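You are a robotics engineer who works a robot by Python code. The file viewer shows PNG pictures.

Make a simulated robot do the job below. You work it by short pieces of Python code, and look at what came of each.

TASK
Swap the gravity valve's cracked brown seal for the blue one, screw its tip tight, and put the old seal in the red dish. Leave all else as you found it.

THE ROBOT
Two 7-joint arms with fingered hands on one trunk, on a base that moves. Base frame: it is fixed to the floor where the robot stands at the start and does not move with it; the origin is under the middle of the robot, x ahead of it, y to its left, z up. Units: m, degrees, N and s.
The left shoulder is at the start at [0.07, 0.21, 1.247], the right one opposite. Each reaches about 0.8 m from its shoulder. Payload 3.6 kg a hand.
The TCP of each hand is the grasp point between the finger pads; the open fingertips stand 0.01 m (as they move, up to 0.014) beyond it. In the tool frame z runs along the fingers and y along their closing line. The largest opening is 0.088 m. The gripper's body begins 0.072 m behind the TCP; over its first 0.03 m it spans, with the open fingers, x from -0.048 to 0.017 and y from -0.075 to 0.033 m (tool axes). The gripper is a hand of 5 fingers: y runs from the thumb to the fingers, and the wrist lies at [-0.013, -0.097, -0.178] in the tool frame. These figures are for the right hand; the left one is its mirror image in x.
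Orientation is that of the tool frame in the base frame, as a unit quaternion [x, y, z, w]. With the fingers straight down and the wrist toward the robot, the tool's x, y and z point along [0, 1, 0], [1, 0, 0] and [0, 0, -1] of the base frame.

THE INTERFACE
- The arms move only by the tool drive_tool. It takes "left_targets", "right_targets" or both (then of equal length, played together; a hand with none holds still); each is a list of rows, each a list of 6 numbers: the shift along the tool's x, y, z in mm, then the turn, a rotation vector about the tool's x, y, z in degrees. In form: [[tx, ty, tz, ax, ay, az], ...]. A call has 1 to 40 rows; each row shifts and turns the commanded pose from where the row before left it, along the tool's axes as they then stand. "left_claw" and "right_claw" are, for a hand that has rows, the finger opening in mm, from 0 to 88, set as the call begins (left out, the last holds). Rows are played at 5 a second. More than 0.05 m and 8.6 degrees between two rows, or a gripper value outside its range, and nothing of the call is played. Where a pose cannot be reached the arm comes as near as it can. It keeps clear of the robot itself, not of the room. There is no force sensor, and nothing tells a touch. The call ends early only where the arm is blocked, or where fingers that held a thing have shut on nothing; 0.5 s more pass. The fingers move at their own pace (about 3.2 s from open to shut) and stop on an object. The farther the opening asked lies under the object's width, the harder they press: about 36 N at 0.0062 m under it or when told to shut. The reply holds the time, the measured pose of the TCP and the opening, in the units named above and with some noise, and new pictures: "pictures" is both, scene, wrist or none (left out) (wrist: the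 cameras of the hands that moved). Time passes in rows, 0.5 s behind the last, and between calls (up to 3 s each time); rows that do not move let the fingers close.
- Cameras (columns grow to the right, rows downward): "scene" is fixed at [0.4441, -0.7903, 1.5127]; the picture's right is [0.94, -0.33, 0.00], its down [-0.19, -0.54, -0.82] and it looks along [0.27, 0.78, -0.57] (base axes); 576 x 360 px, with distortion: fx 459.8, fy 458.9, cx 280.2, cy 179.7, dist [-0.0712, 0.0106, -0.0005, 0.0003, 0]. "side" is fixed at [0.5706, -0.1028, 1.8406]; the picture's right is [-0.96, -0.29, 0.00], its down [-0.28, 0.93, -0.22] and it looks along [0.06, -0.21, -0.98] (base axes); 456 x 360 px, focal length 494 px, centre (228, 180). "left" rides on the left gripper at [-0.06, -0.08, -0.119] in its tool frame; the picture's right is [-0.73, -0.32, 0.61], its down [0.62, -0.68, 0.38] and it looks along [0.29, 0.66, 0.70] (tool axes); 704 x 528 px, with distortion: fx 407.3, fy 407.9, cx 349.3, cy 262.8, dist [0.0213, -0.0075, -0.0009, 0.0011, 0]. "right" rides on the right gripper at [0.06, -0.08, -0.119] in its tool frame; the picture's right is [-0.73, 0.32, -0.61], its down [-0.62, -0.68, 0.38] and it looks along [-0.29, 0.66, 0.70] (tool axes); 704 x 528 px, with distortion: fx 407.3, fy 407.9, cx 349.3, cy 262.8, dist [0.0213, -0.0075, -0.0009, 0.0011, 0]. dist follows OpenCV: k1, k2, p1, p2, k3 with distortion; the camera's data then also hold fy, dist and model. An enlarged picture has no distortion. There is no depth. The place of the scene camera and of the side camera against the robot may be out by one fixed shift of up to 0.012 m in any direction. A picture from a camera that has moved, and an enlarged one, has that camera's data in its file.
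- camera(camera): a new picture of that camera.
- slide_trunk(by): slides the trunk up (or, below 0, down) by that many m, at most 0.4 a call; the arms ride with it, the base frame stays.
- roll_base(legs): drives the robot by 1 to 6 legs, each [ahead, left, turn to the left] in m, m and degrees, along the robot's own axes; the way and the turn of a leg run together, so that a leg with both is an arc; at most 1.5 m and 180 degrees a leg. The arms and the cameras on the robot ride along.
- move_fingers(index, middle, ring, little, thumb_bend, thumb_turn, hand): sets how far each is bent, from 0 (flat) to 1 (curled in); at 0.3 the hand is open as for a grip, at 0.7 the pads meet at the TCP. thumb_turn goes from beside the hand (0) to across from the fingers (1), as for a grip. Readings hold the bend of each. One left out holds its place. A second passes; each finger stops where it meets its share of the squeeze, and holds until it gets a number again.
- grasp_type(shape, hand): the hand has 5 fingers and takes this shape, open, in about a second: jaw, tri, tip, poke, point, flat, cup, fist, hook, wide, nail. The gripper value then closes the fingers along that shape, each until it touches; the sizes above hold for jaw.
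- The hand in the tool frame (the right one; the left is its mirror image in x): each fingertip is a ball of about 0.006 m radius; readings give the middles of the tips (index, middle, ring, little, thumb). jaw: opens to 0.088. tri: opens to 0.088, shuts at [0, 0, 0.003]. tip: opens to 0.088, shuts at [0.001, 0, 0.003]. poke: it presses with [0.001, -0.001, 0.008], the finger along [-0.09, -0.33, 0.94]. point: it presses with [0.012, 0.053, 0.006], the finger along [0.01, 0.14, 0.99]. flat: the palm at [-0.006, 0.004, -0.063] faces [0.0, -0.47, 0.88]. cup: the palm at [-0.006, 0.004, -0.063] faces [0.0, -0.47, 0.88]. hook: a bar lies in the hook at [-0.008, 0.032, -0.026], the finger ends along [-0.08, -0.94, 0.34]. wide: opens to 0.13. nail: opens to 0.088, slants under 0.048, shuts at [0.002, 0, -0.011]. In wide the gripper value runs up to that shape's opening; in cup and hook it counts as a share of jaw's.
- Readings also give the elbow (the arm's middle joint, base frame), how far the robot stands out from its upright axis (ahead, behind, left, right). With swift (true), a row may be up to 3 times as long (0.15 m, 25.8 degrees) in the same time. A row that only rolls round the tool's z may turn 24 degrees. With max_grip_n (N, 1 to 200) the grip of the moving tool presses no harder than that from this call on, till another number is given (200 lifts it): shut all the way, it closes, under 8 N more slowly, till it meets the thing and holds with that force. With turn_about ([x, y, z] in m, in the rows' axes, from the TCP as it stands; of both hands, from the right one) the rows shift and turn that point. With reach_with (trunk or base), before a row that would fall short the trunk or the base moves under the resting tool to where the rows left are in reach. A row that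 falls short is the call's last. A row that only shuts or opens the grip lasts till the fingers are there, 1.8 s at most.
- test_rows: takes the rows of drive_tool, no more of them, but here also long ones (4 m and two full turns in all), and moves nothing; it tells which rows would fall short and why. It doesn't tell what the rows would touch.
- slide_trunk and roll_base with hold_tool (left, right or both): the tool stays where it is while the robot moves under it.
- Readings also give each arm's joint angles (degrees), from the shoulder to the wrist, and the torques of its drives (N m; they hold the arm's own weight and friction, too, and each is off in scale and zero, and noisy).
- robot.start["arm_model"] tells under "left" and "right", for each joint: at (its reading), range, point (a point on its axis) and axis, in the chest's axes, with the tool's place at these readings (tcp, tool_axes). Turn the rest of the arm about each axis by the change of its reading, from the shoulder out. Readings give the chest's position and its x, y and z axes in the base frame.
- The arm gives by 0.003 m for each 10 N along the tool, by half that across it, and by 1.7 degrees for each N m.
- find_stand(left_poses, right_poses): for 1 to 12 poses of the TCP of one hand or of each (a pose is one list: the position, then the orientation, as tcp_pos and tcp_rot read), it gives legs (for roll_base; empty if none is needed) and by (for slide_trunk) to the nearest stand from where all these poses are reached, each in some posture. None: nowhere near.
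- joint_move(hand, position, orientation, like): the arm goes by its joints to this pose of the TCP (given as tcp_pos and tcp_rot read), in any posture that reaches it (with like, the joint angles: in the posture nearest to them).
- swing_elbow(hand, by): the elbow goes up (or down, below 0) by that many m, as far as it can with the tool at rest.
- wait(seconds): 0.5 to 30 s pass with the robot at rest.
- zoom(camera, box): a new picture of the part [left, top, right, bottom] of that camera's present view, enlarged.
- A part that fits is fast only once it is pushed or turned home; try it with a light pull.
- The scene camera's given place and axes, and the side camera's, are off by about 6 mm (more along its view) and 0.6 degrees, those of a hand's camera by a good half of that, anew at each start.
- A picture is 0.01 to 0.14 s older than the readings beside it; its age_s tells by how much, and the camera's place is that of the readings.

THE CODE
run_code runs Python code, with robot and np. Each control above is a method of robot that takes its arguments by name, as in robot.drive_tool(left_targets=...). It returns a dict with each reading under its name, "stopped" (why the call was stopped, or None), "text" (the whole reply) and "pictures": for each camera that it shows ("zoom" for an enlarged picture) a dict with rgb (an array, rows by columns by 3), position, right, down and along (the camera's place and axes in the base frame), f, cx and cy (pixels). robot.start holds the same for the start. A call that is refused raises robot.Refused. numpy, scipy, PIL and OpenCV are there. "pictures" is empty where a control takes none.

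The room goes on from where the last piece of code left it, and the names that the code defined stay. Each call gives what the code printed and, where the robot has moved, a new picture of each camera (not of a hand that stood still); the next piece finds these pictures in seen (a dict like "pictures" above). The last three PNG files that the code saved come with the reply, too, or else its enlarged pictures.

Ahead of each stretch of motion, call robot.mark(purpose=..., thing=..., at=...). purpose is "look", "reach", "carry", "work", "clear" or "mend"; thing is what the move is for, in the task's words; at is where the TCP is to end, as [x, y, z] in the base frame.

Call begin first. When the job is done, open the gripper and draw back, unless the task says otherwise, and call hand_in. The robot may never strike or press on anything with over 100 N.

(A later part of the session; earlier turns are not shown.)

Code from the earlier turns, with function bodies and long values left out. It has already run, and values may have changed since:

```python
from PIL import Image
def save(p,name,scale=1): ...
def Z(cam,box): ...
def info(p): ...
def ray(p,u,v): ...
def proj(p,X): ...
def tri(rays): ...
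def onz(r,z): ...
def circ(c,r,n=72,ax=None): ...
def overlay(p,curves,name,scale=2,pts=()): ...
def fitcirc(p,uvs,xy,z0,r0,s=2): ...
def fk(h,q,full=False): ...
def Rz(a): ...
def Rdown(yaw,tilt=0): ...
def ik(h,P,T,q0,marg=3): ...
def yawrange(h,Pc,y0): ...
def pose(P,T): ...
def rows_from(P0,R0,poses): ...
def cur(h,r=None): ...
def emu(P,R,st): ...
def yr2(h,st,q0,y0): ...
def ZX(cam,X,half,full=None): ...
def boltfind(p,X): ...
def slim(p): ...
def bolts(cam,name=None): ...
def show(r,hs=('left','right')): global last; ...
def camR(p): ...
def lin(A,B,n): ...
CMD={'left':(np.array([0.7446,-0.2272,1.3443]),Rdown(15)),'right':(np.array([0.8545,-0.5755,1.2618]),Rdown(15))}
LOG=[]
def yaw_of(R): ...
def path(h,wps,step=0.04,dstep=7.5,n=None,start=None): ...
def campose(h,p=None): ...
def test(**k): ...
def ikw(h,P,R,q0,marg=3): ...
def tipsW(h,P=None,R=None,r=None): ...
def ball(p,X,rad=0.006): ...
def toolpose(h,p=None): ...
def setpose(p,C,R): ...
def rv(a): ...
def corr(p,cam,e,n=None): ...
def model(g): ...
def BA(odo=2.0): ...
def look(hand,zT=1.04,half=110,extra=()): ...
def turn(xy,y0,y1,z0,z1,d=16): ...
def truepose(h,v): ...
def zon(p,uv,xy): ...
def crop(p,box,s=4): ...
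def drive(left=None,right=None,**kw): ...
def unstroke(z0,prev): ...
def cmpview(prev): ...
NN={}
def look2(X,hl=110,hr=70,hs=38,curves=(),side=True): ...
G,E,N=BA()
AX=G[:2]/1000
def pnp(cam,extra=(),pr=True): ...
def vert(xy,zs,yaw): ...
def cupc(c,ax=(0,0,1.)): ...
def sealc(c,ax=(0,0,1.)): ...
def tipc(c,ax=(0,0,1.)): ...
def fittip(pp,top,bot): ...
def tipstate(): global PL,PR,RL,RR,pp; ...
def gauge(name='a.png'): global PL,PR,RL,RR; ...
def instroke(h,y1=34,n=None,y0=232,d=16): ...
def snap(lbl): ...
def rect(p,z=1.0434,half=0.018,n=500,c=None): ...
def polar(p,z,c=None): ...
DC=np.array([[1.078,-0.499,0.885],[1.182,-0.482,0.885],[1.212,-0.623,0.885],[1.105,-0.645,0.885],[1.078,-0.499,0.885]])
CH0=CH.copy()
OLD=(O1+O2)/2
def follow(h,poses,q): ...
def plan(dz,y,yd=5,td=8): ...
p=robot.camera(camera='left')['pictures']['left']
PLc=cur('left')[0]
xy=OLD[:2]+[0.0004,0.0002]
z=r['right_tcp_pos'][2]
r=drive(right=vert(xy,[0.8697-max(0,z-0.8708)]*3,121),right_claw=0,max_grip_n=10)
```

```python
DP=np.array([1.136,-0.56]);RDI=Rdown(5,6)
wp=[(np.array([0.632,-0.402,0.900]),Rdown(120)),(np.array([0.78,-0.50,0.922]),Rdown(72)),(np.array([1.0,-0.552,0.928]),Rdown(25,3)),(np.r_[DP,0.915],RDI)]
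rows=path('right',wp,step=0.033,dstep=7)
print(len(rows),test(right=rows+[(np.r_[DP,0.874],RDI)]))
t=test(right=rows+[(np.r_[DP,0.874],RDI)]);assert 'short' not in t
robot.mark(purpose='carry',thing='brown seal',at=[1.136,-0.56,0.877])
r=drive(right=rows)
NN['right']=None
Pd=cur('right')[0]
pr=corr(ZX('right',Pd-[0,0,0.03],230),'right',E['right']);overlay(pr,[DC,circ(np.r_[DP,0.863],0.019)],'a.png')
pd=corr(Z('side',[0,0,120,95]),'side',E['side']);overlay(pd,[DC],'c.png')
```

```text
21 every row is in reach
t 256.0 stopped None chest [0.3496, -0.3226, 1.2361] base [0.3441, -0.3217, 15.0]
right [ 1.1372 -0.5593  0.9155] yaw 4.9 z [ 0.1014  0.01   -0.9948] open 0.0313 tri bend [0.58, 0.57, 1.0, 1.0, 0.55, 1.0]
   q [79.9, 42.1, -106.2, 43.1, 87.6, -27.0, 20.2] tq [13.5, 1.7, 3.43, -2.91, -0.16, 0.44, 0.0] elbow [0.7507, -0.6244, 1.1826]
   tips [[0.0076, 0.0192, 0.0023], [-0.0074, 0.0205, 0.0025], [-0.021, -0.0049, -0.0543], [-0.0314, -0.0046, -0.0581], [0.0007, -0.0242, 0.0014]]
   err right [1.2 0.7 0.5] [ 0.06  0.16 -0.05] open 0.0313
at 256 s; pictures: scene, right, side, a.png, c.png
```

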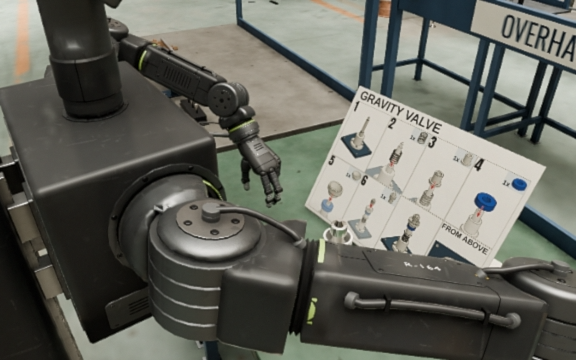

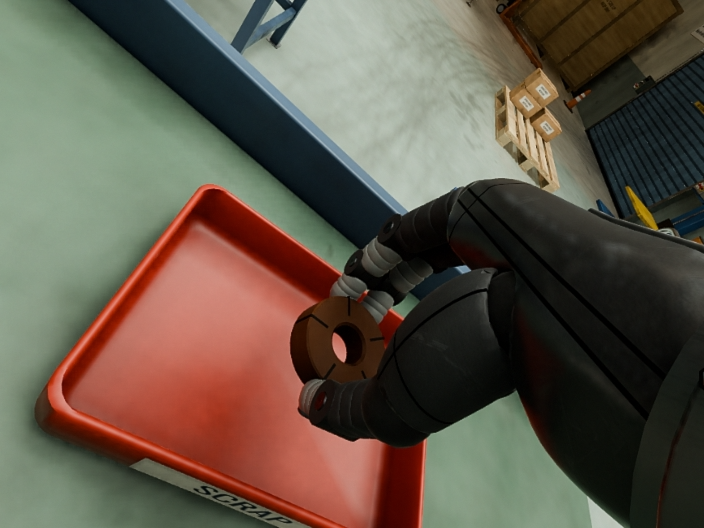

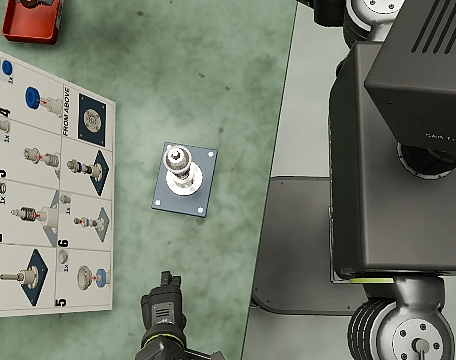

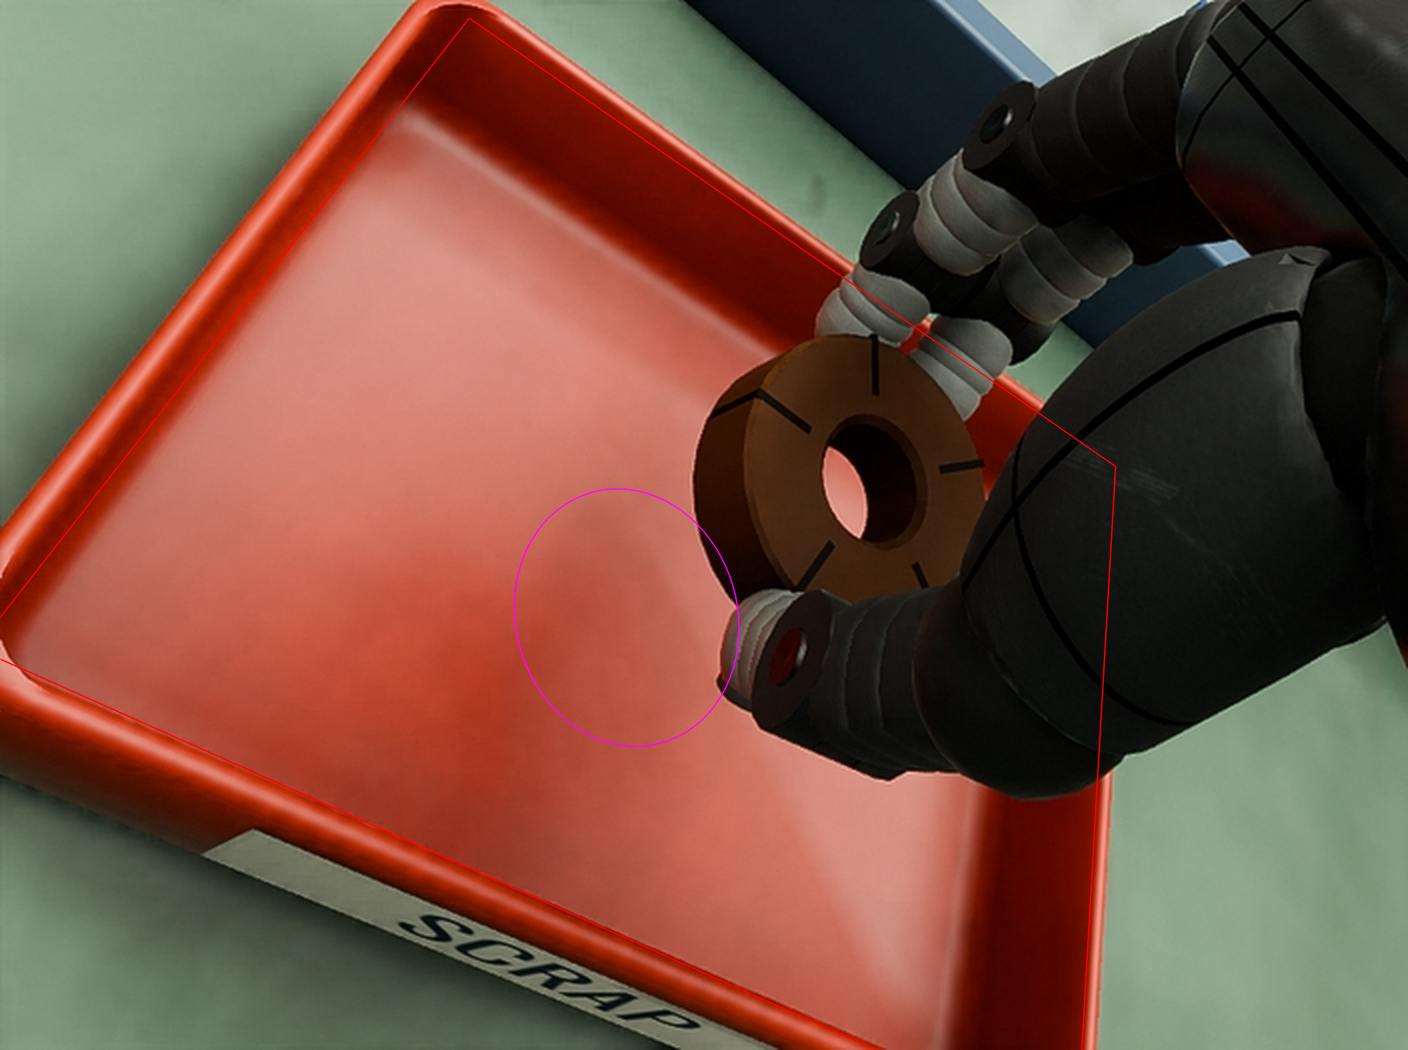

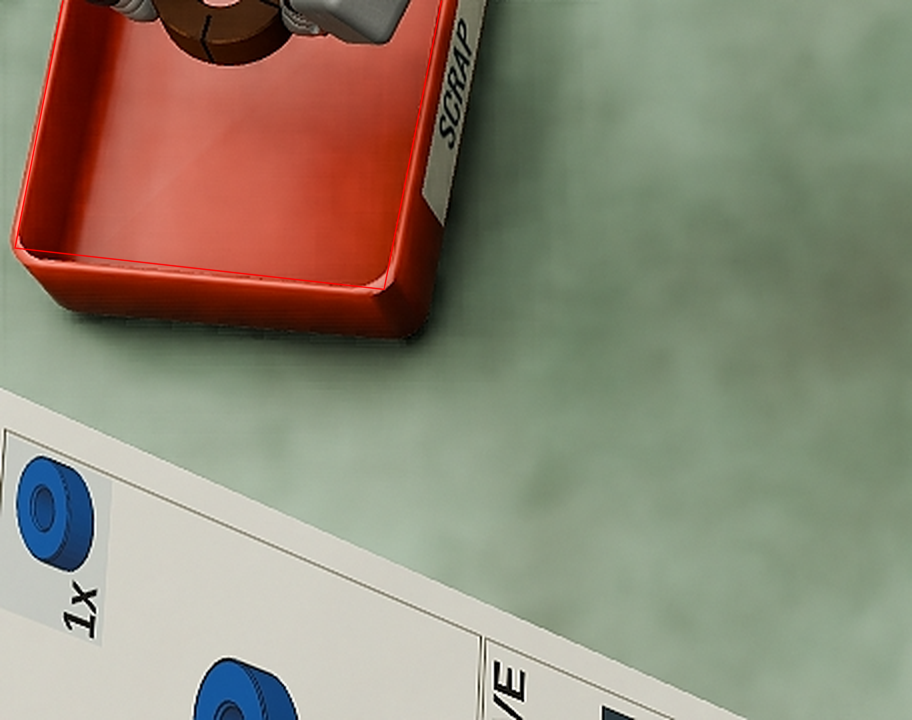

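```python
RD2=Rdown(5,4);D2=np.array([1.140,-0.56])
rows=path('right',[(np.r_[D2,0.8755],RD2)],n=5)
print(test(right=rows))
r=drive(right=rows)
print(np.mean([toolpose('right')[0] for _ in range(3)],axis=0))
Pd=cur('right')[0]
pr=corr(ZX('right',Pd,200),'right',E['right']);overlay(pr,[DC,circ(np.r_[D2-[0.002,0],0.863],0.019)],'a.png')
pd=corr(Z('side',[0,0,76,60]),'side',E['side']);overlay(pd,[DC],'c.png')
```

```text
every row is in reach
t 258.3 stopped None chest [0.3497, -0.3226, 1.2361] base [0.3441, -0.3217, 15.0]
right [ 1.1384 -0.56    0.8776] yaw 4.9 z [ 0.0718  0.0073 -0.9974] open 0.0314 tri bend [0.58, 0.58, 1.0, 1.0, 0.55, 1.0]
   q [72.3, 34.3, -98.1, 26.9, 97.1, -27.4, 3.9] tq [14.27, 2.74, 1.78, -1.48, -0.39, 0.62, 0.39] elbow [0.7532, -0.5817, 1.149]
   tips [[0.0073, 0.0193, 0.0034], [-0.0074, 0.0205, 0.0025], [-0.0215, -0.0047, -0.0547], [-0.0314, -0.0046, -0.0581], [0.0019, -0.024, 0.0023]]
   err right [-1.6  0.   2.1] [ 0.08 -0.13 -0.13] open 0.0314
[ 1.1408 -0.5601  0.8765]
at 258 s; pictures: scene, right, side, a.png, c.png
```

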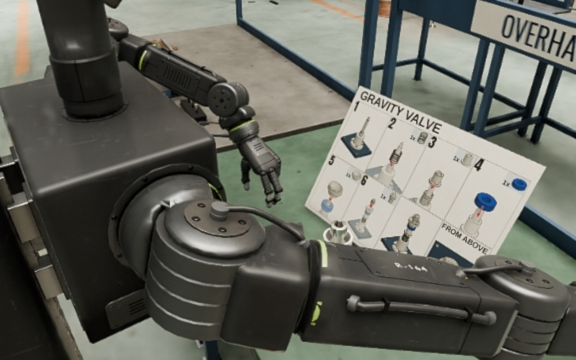

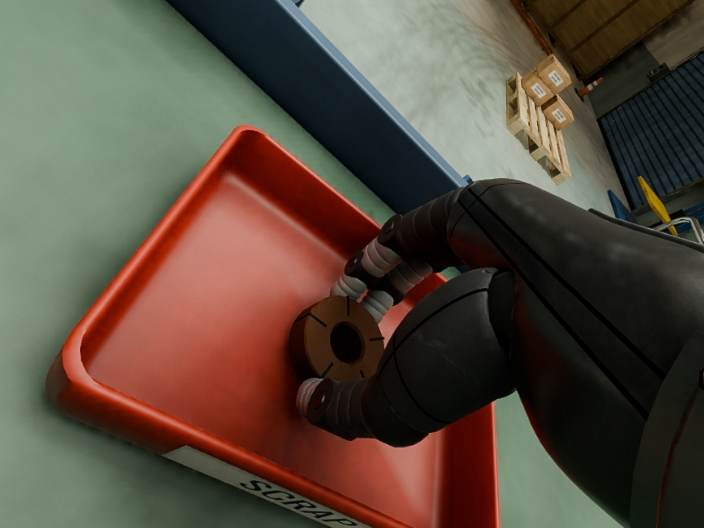

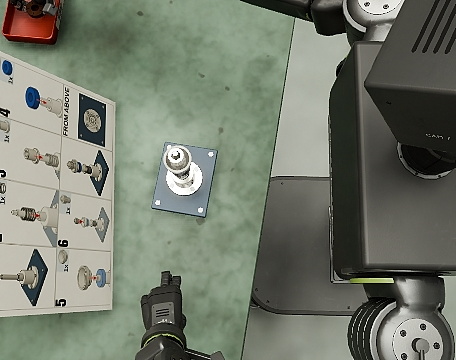

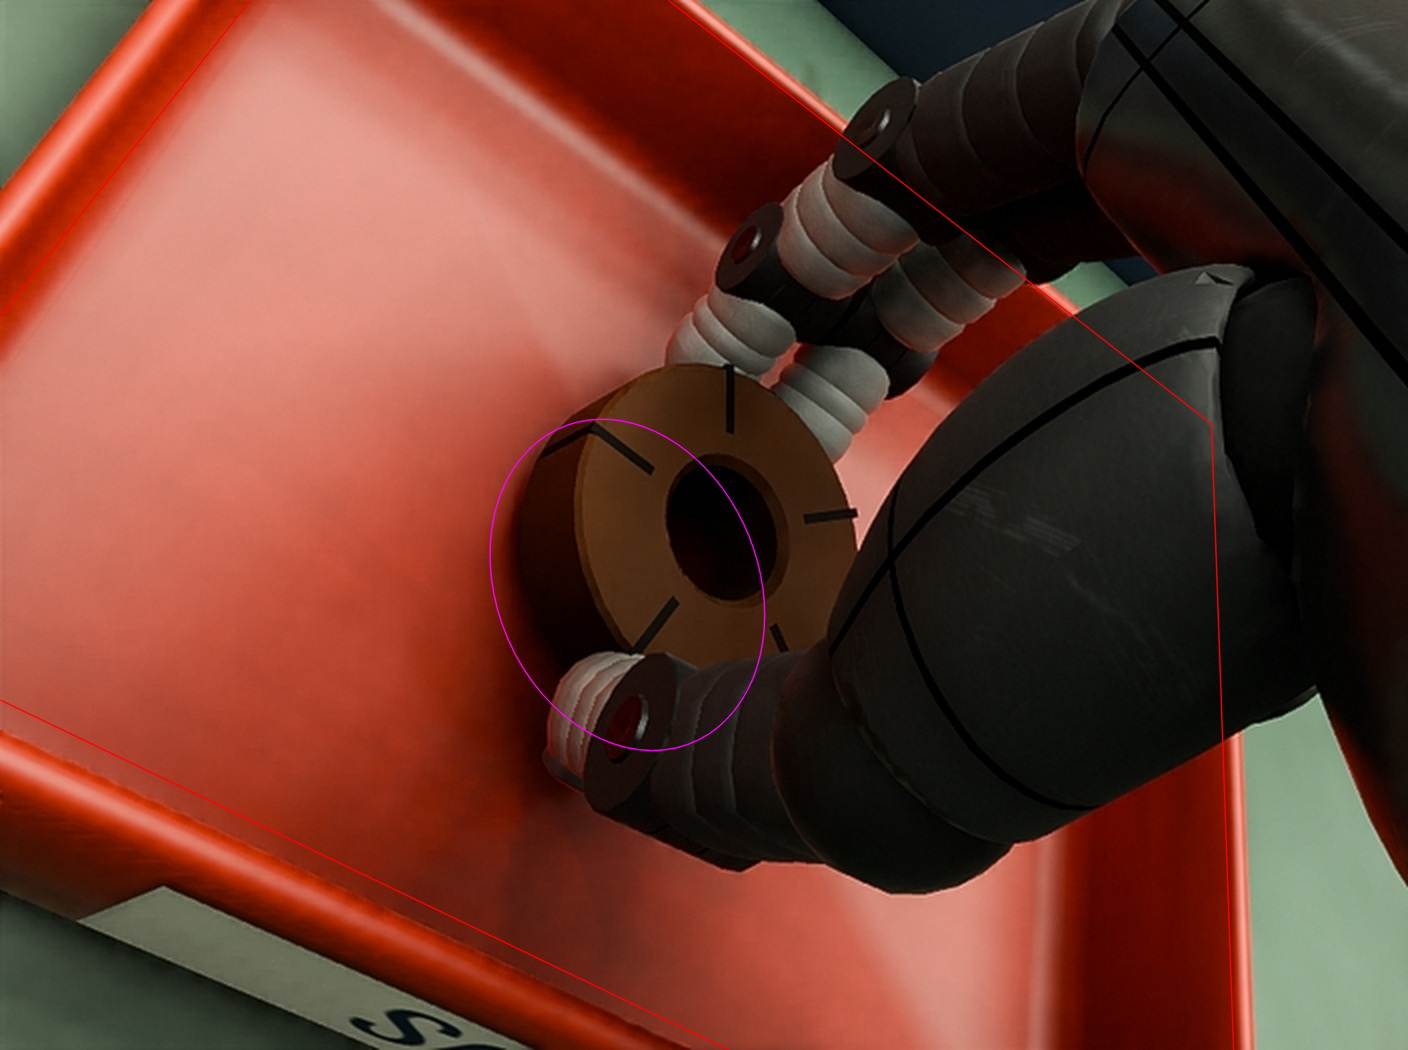

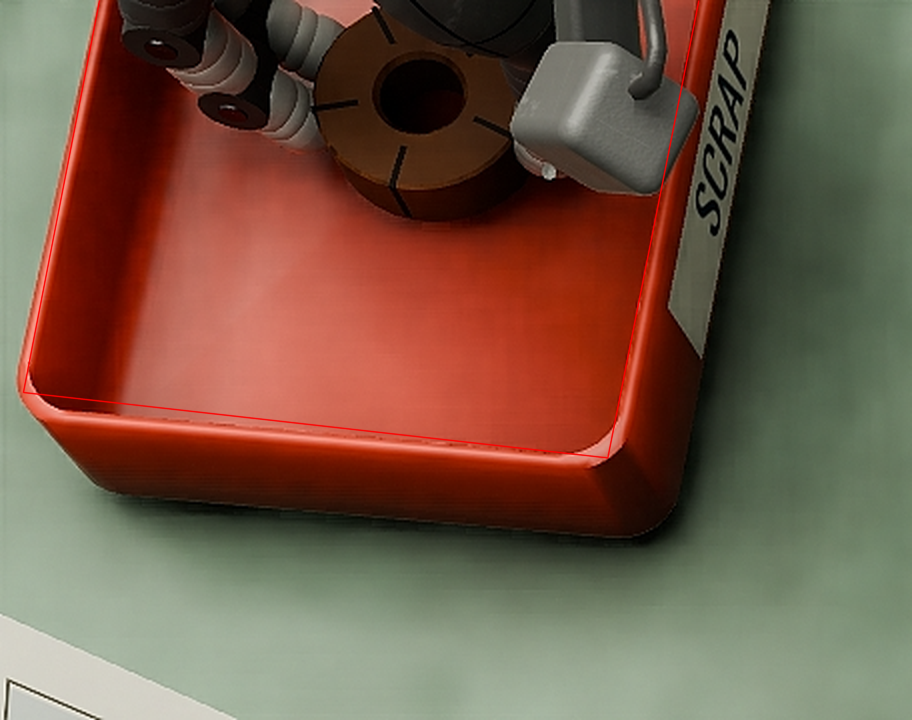

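```python
END=np.array([1.00,-0.60,1.02])
robot.mark(purpose='clear',thing='brown seal',at=[float(v) for v in END])
P0=np.r_[D2,0.8750]
rows=[(P0,RD2)]*4+path('right',[(np.r_[D2-[0.001,0],0.925],RD2),(np.array([1.11,-0.57,0.97]),Rdown(6,4)),(END,Rdown(10,4))],start=(P0,RD2),step=0.032)
r=drive(right=rows,right_claw=47)
pd=corr(Z('side',[0,0,76,60]),'side',E['side']);overlay(pd,[DC],'a.png')
PL,RL=pnp('left')
ps=corr(ZX('side',np.r_[AX,0.98],50),'side',E['side']);overlay(ps,[circ(model(G)['T'],0.004)],'b.png')
p=Z('left',[130,0,450,240]);overlay(p,[],'c.png')
```

```text
t 263.0 stopped None chest [0.3492, -0.3231, 1.2356] base [0.3441, -0.3217, 15.0]
right [ 0.9996 -0.6015  1.0216] yaw 9.7 z [ 0.0658  0.0099 -0.9978] open 0.0468 tri bend [0.49, 0.49, 0.95, 0.96, 0.48, 1.0]
   q [102.0, 76.8, -111.7, 96.2, 69.0, -43.6, 35.3] tq [8.87, -1.95, 6.47, -1.46, -0.25, 0.28, 0.0] elbow [0.6381, -0.765, 1.2451]
   tips [[0.007, 0.0291, 0.0029], [-0.0083, 0.029, 0.0033], [-0.0211, -0.0064, -0.0458], [-0.0315, -0.0071, -0.0524], [-0.0001, -0.032, 0.0026]]
   err right [-0.4 -1.5  1.6] [-0.11  0.17 -0.26] open 0.0468
pnp left 71 ['A', 'B', 'C'] cost 5.6 [ 0.6512 -0.0567  0.9611] yaw -64.94 [-0.0008  0.0017 -1.    ] minus cmd [-3.8  3.3  1.1]
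at 263 s; pictures: scene, right, side, a.png, b.png, c.png
```

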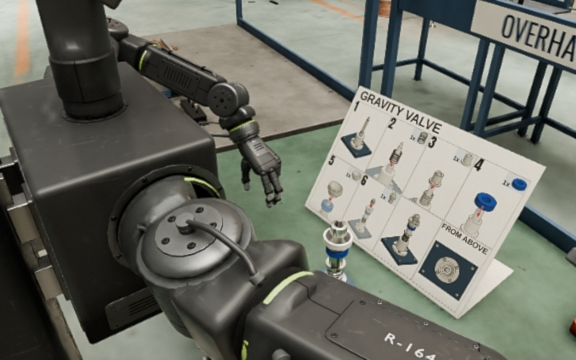

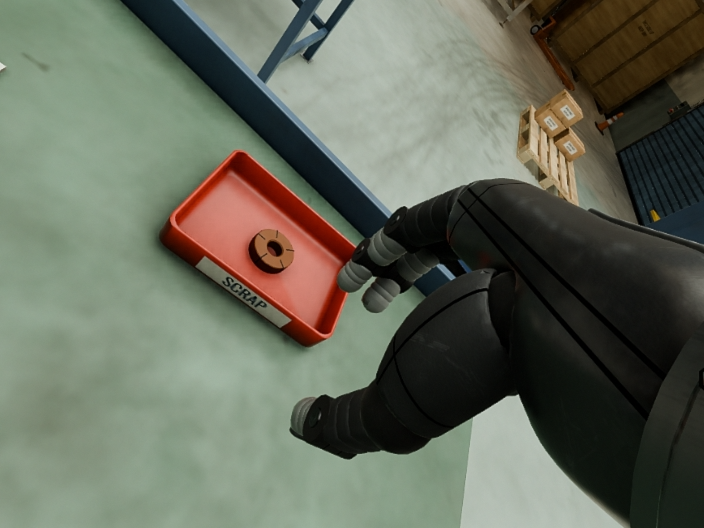

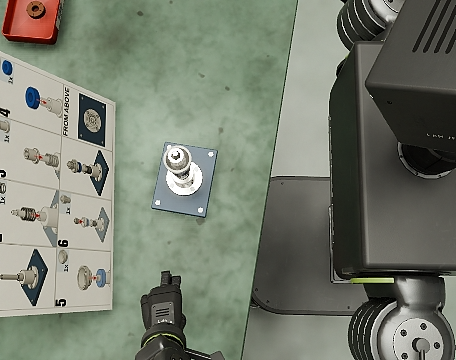

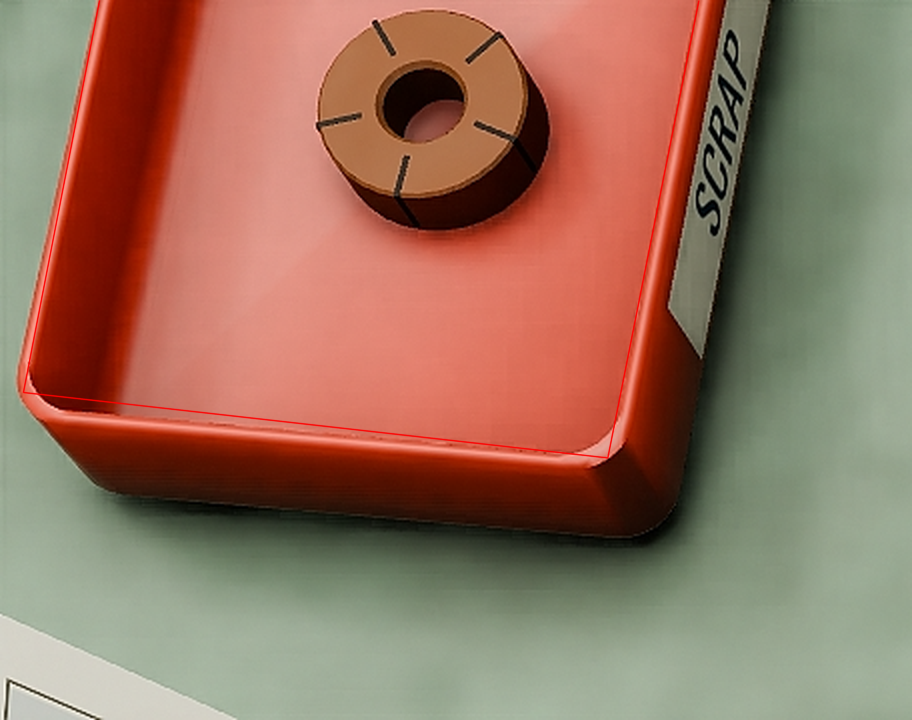

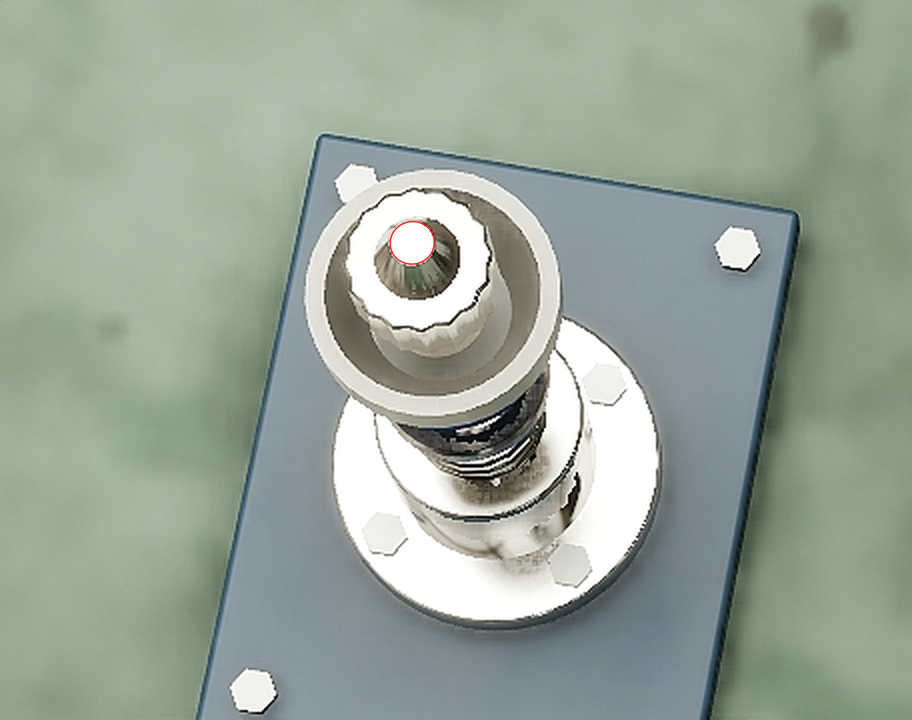

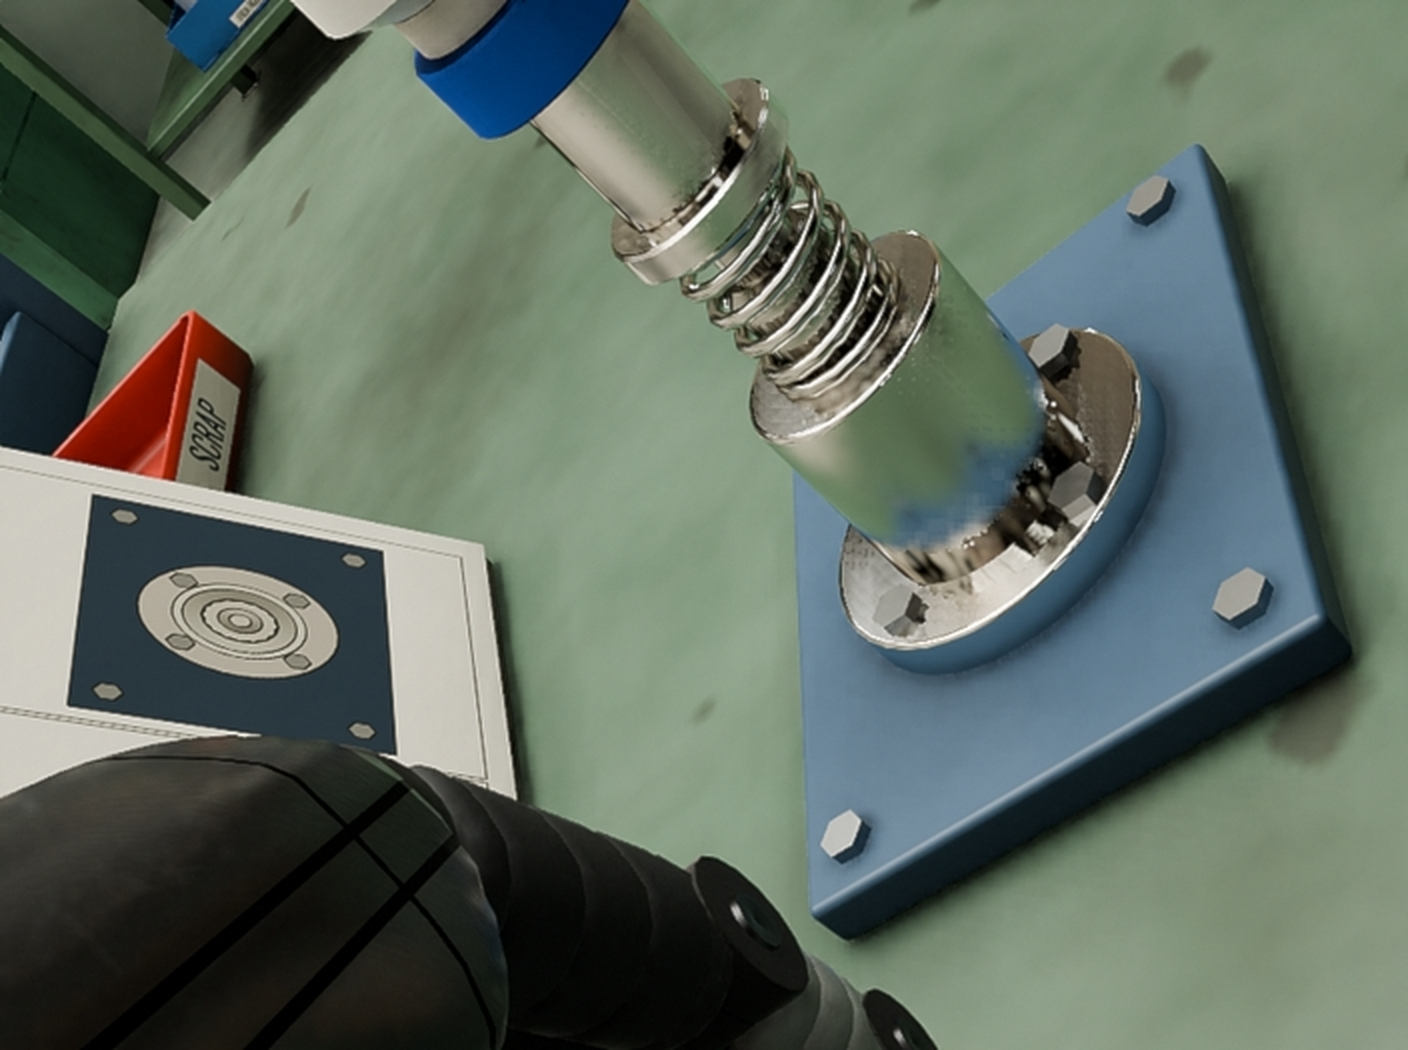

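```python
a=robot.start['pictures'];n={c:robot.camera(camera=c)['pictures'][c] for c in('scene','side')}
im=np.vstack([np.hstack([a['scene']['rgb'],a['side']['rgb']]),np.hstack([n['scene']['rgb'],n['side']['rgb']])])
Image.fromarray(im).resize((im.shape[1]*3//2,im.shape[0]*3//2),Image.LANCZOS).save('a.png')
p=Z('scene',[275,205,403,285]);overlay(p,[],'b.png')
```

```text
at 263 s; pictures: a.png, b.png
```

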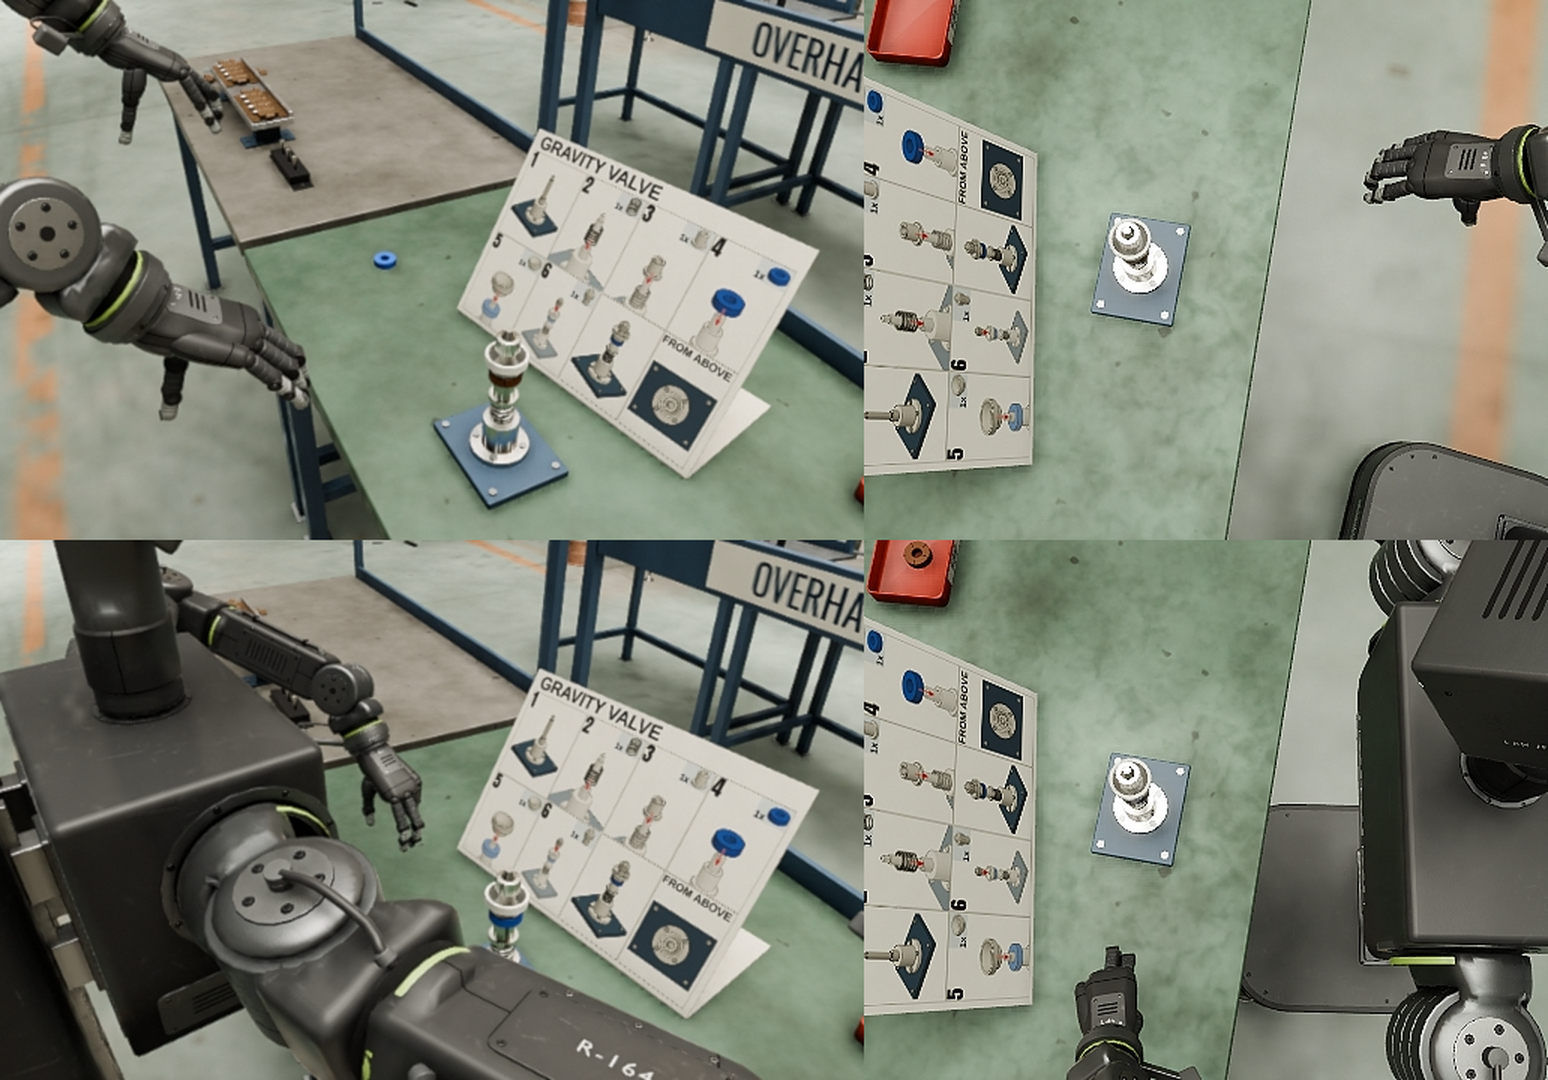

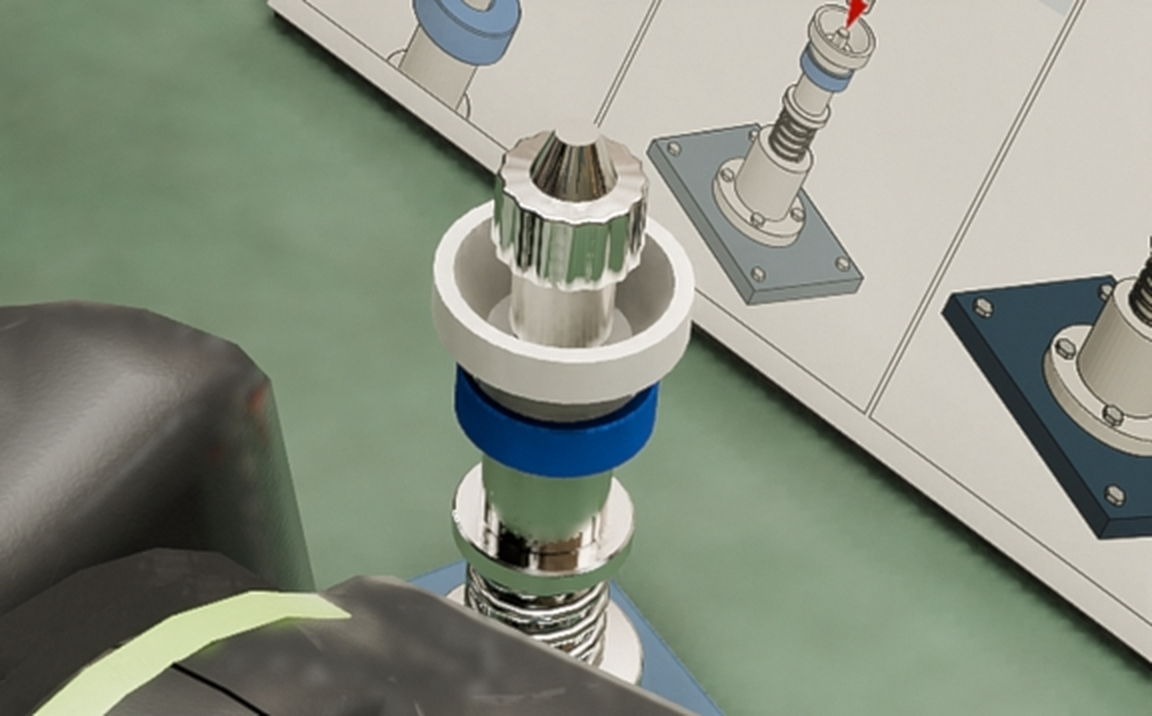

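Request:
hand_in()

```text
Handed in.
```

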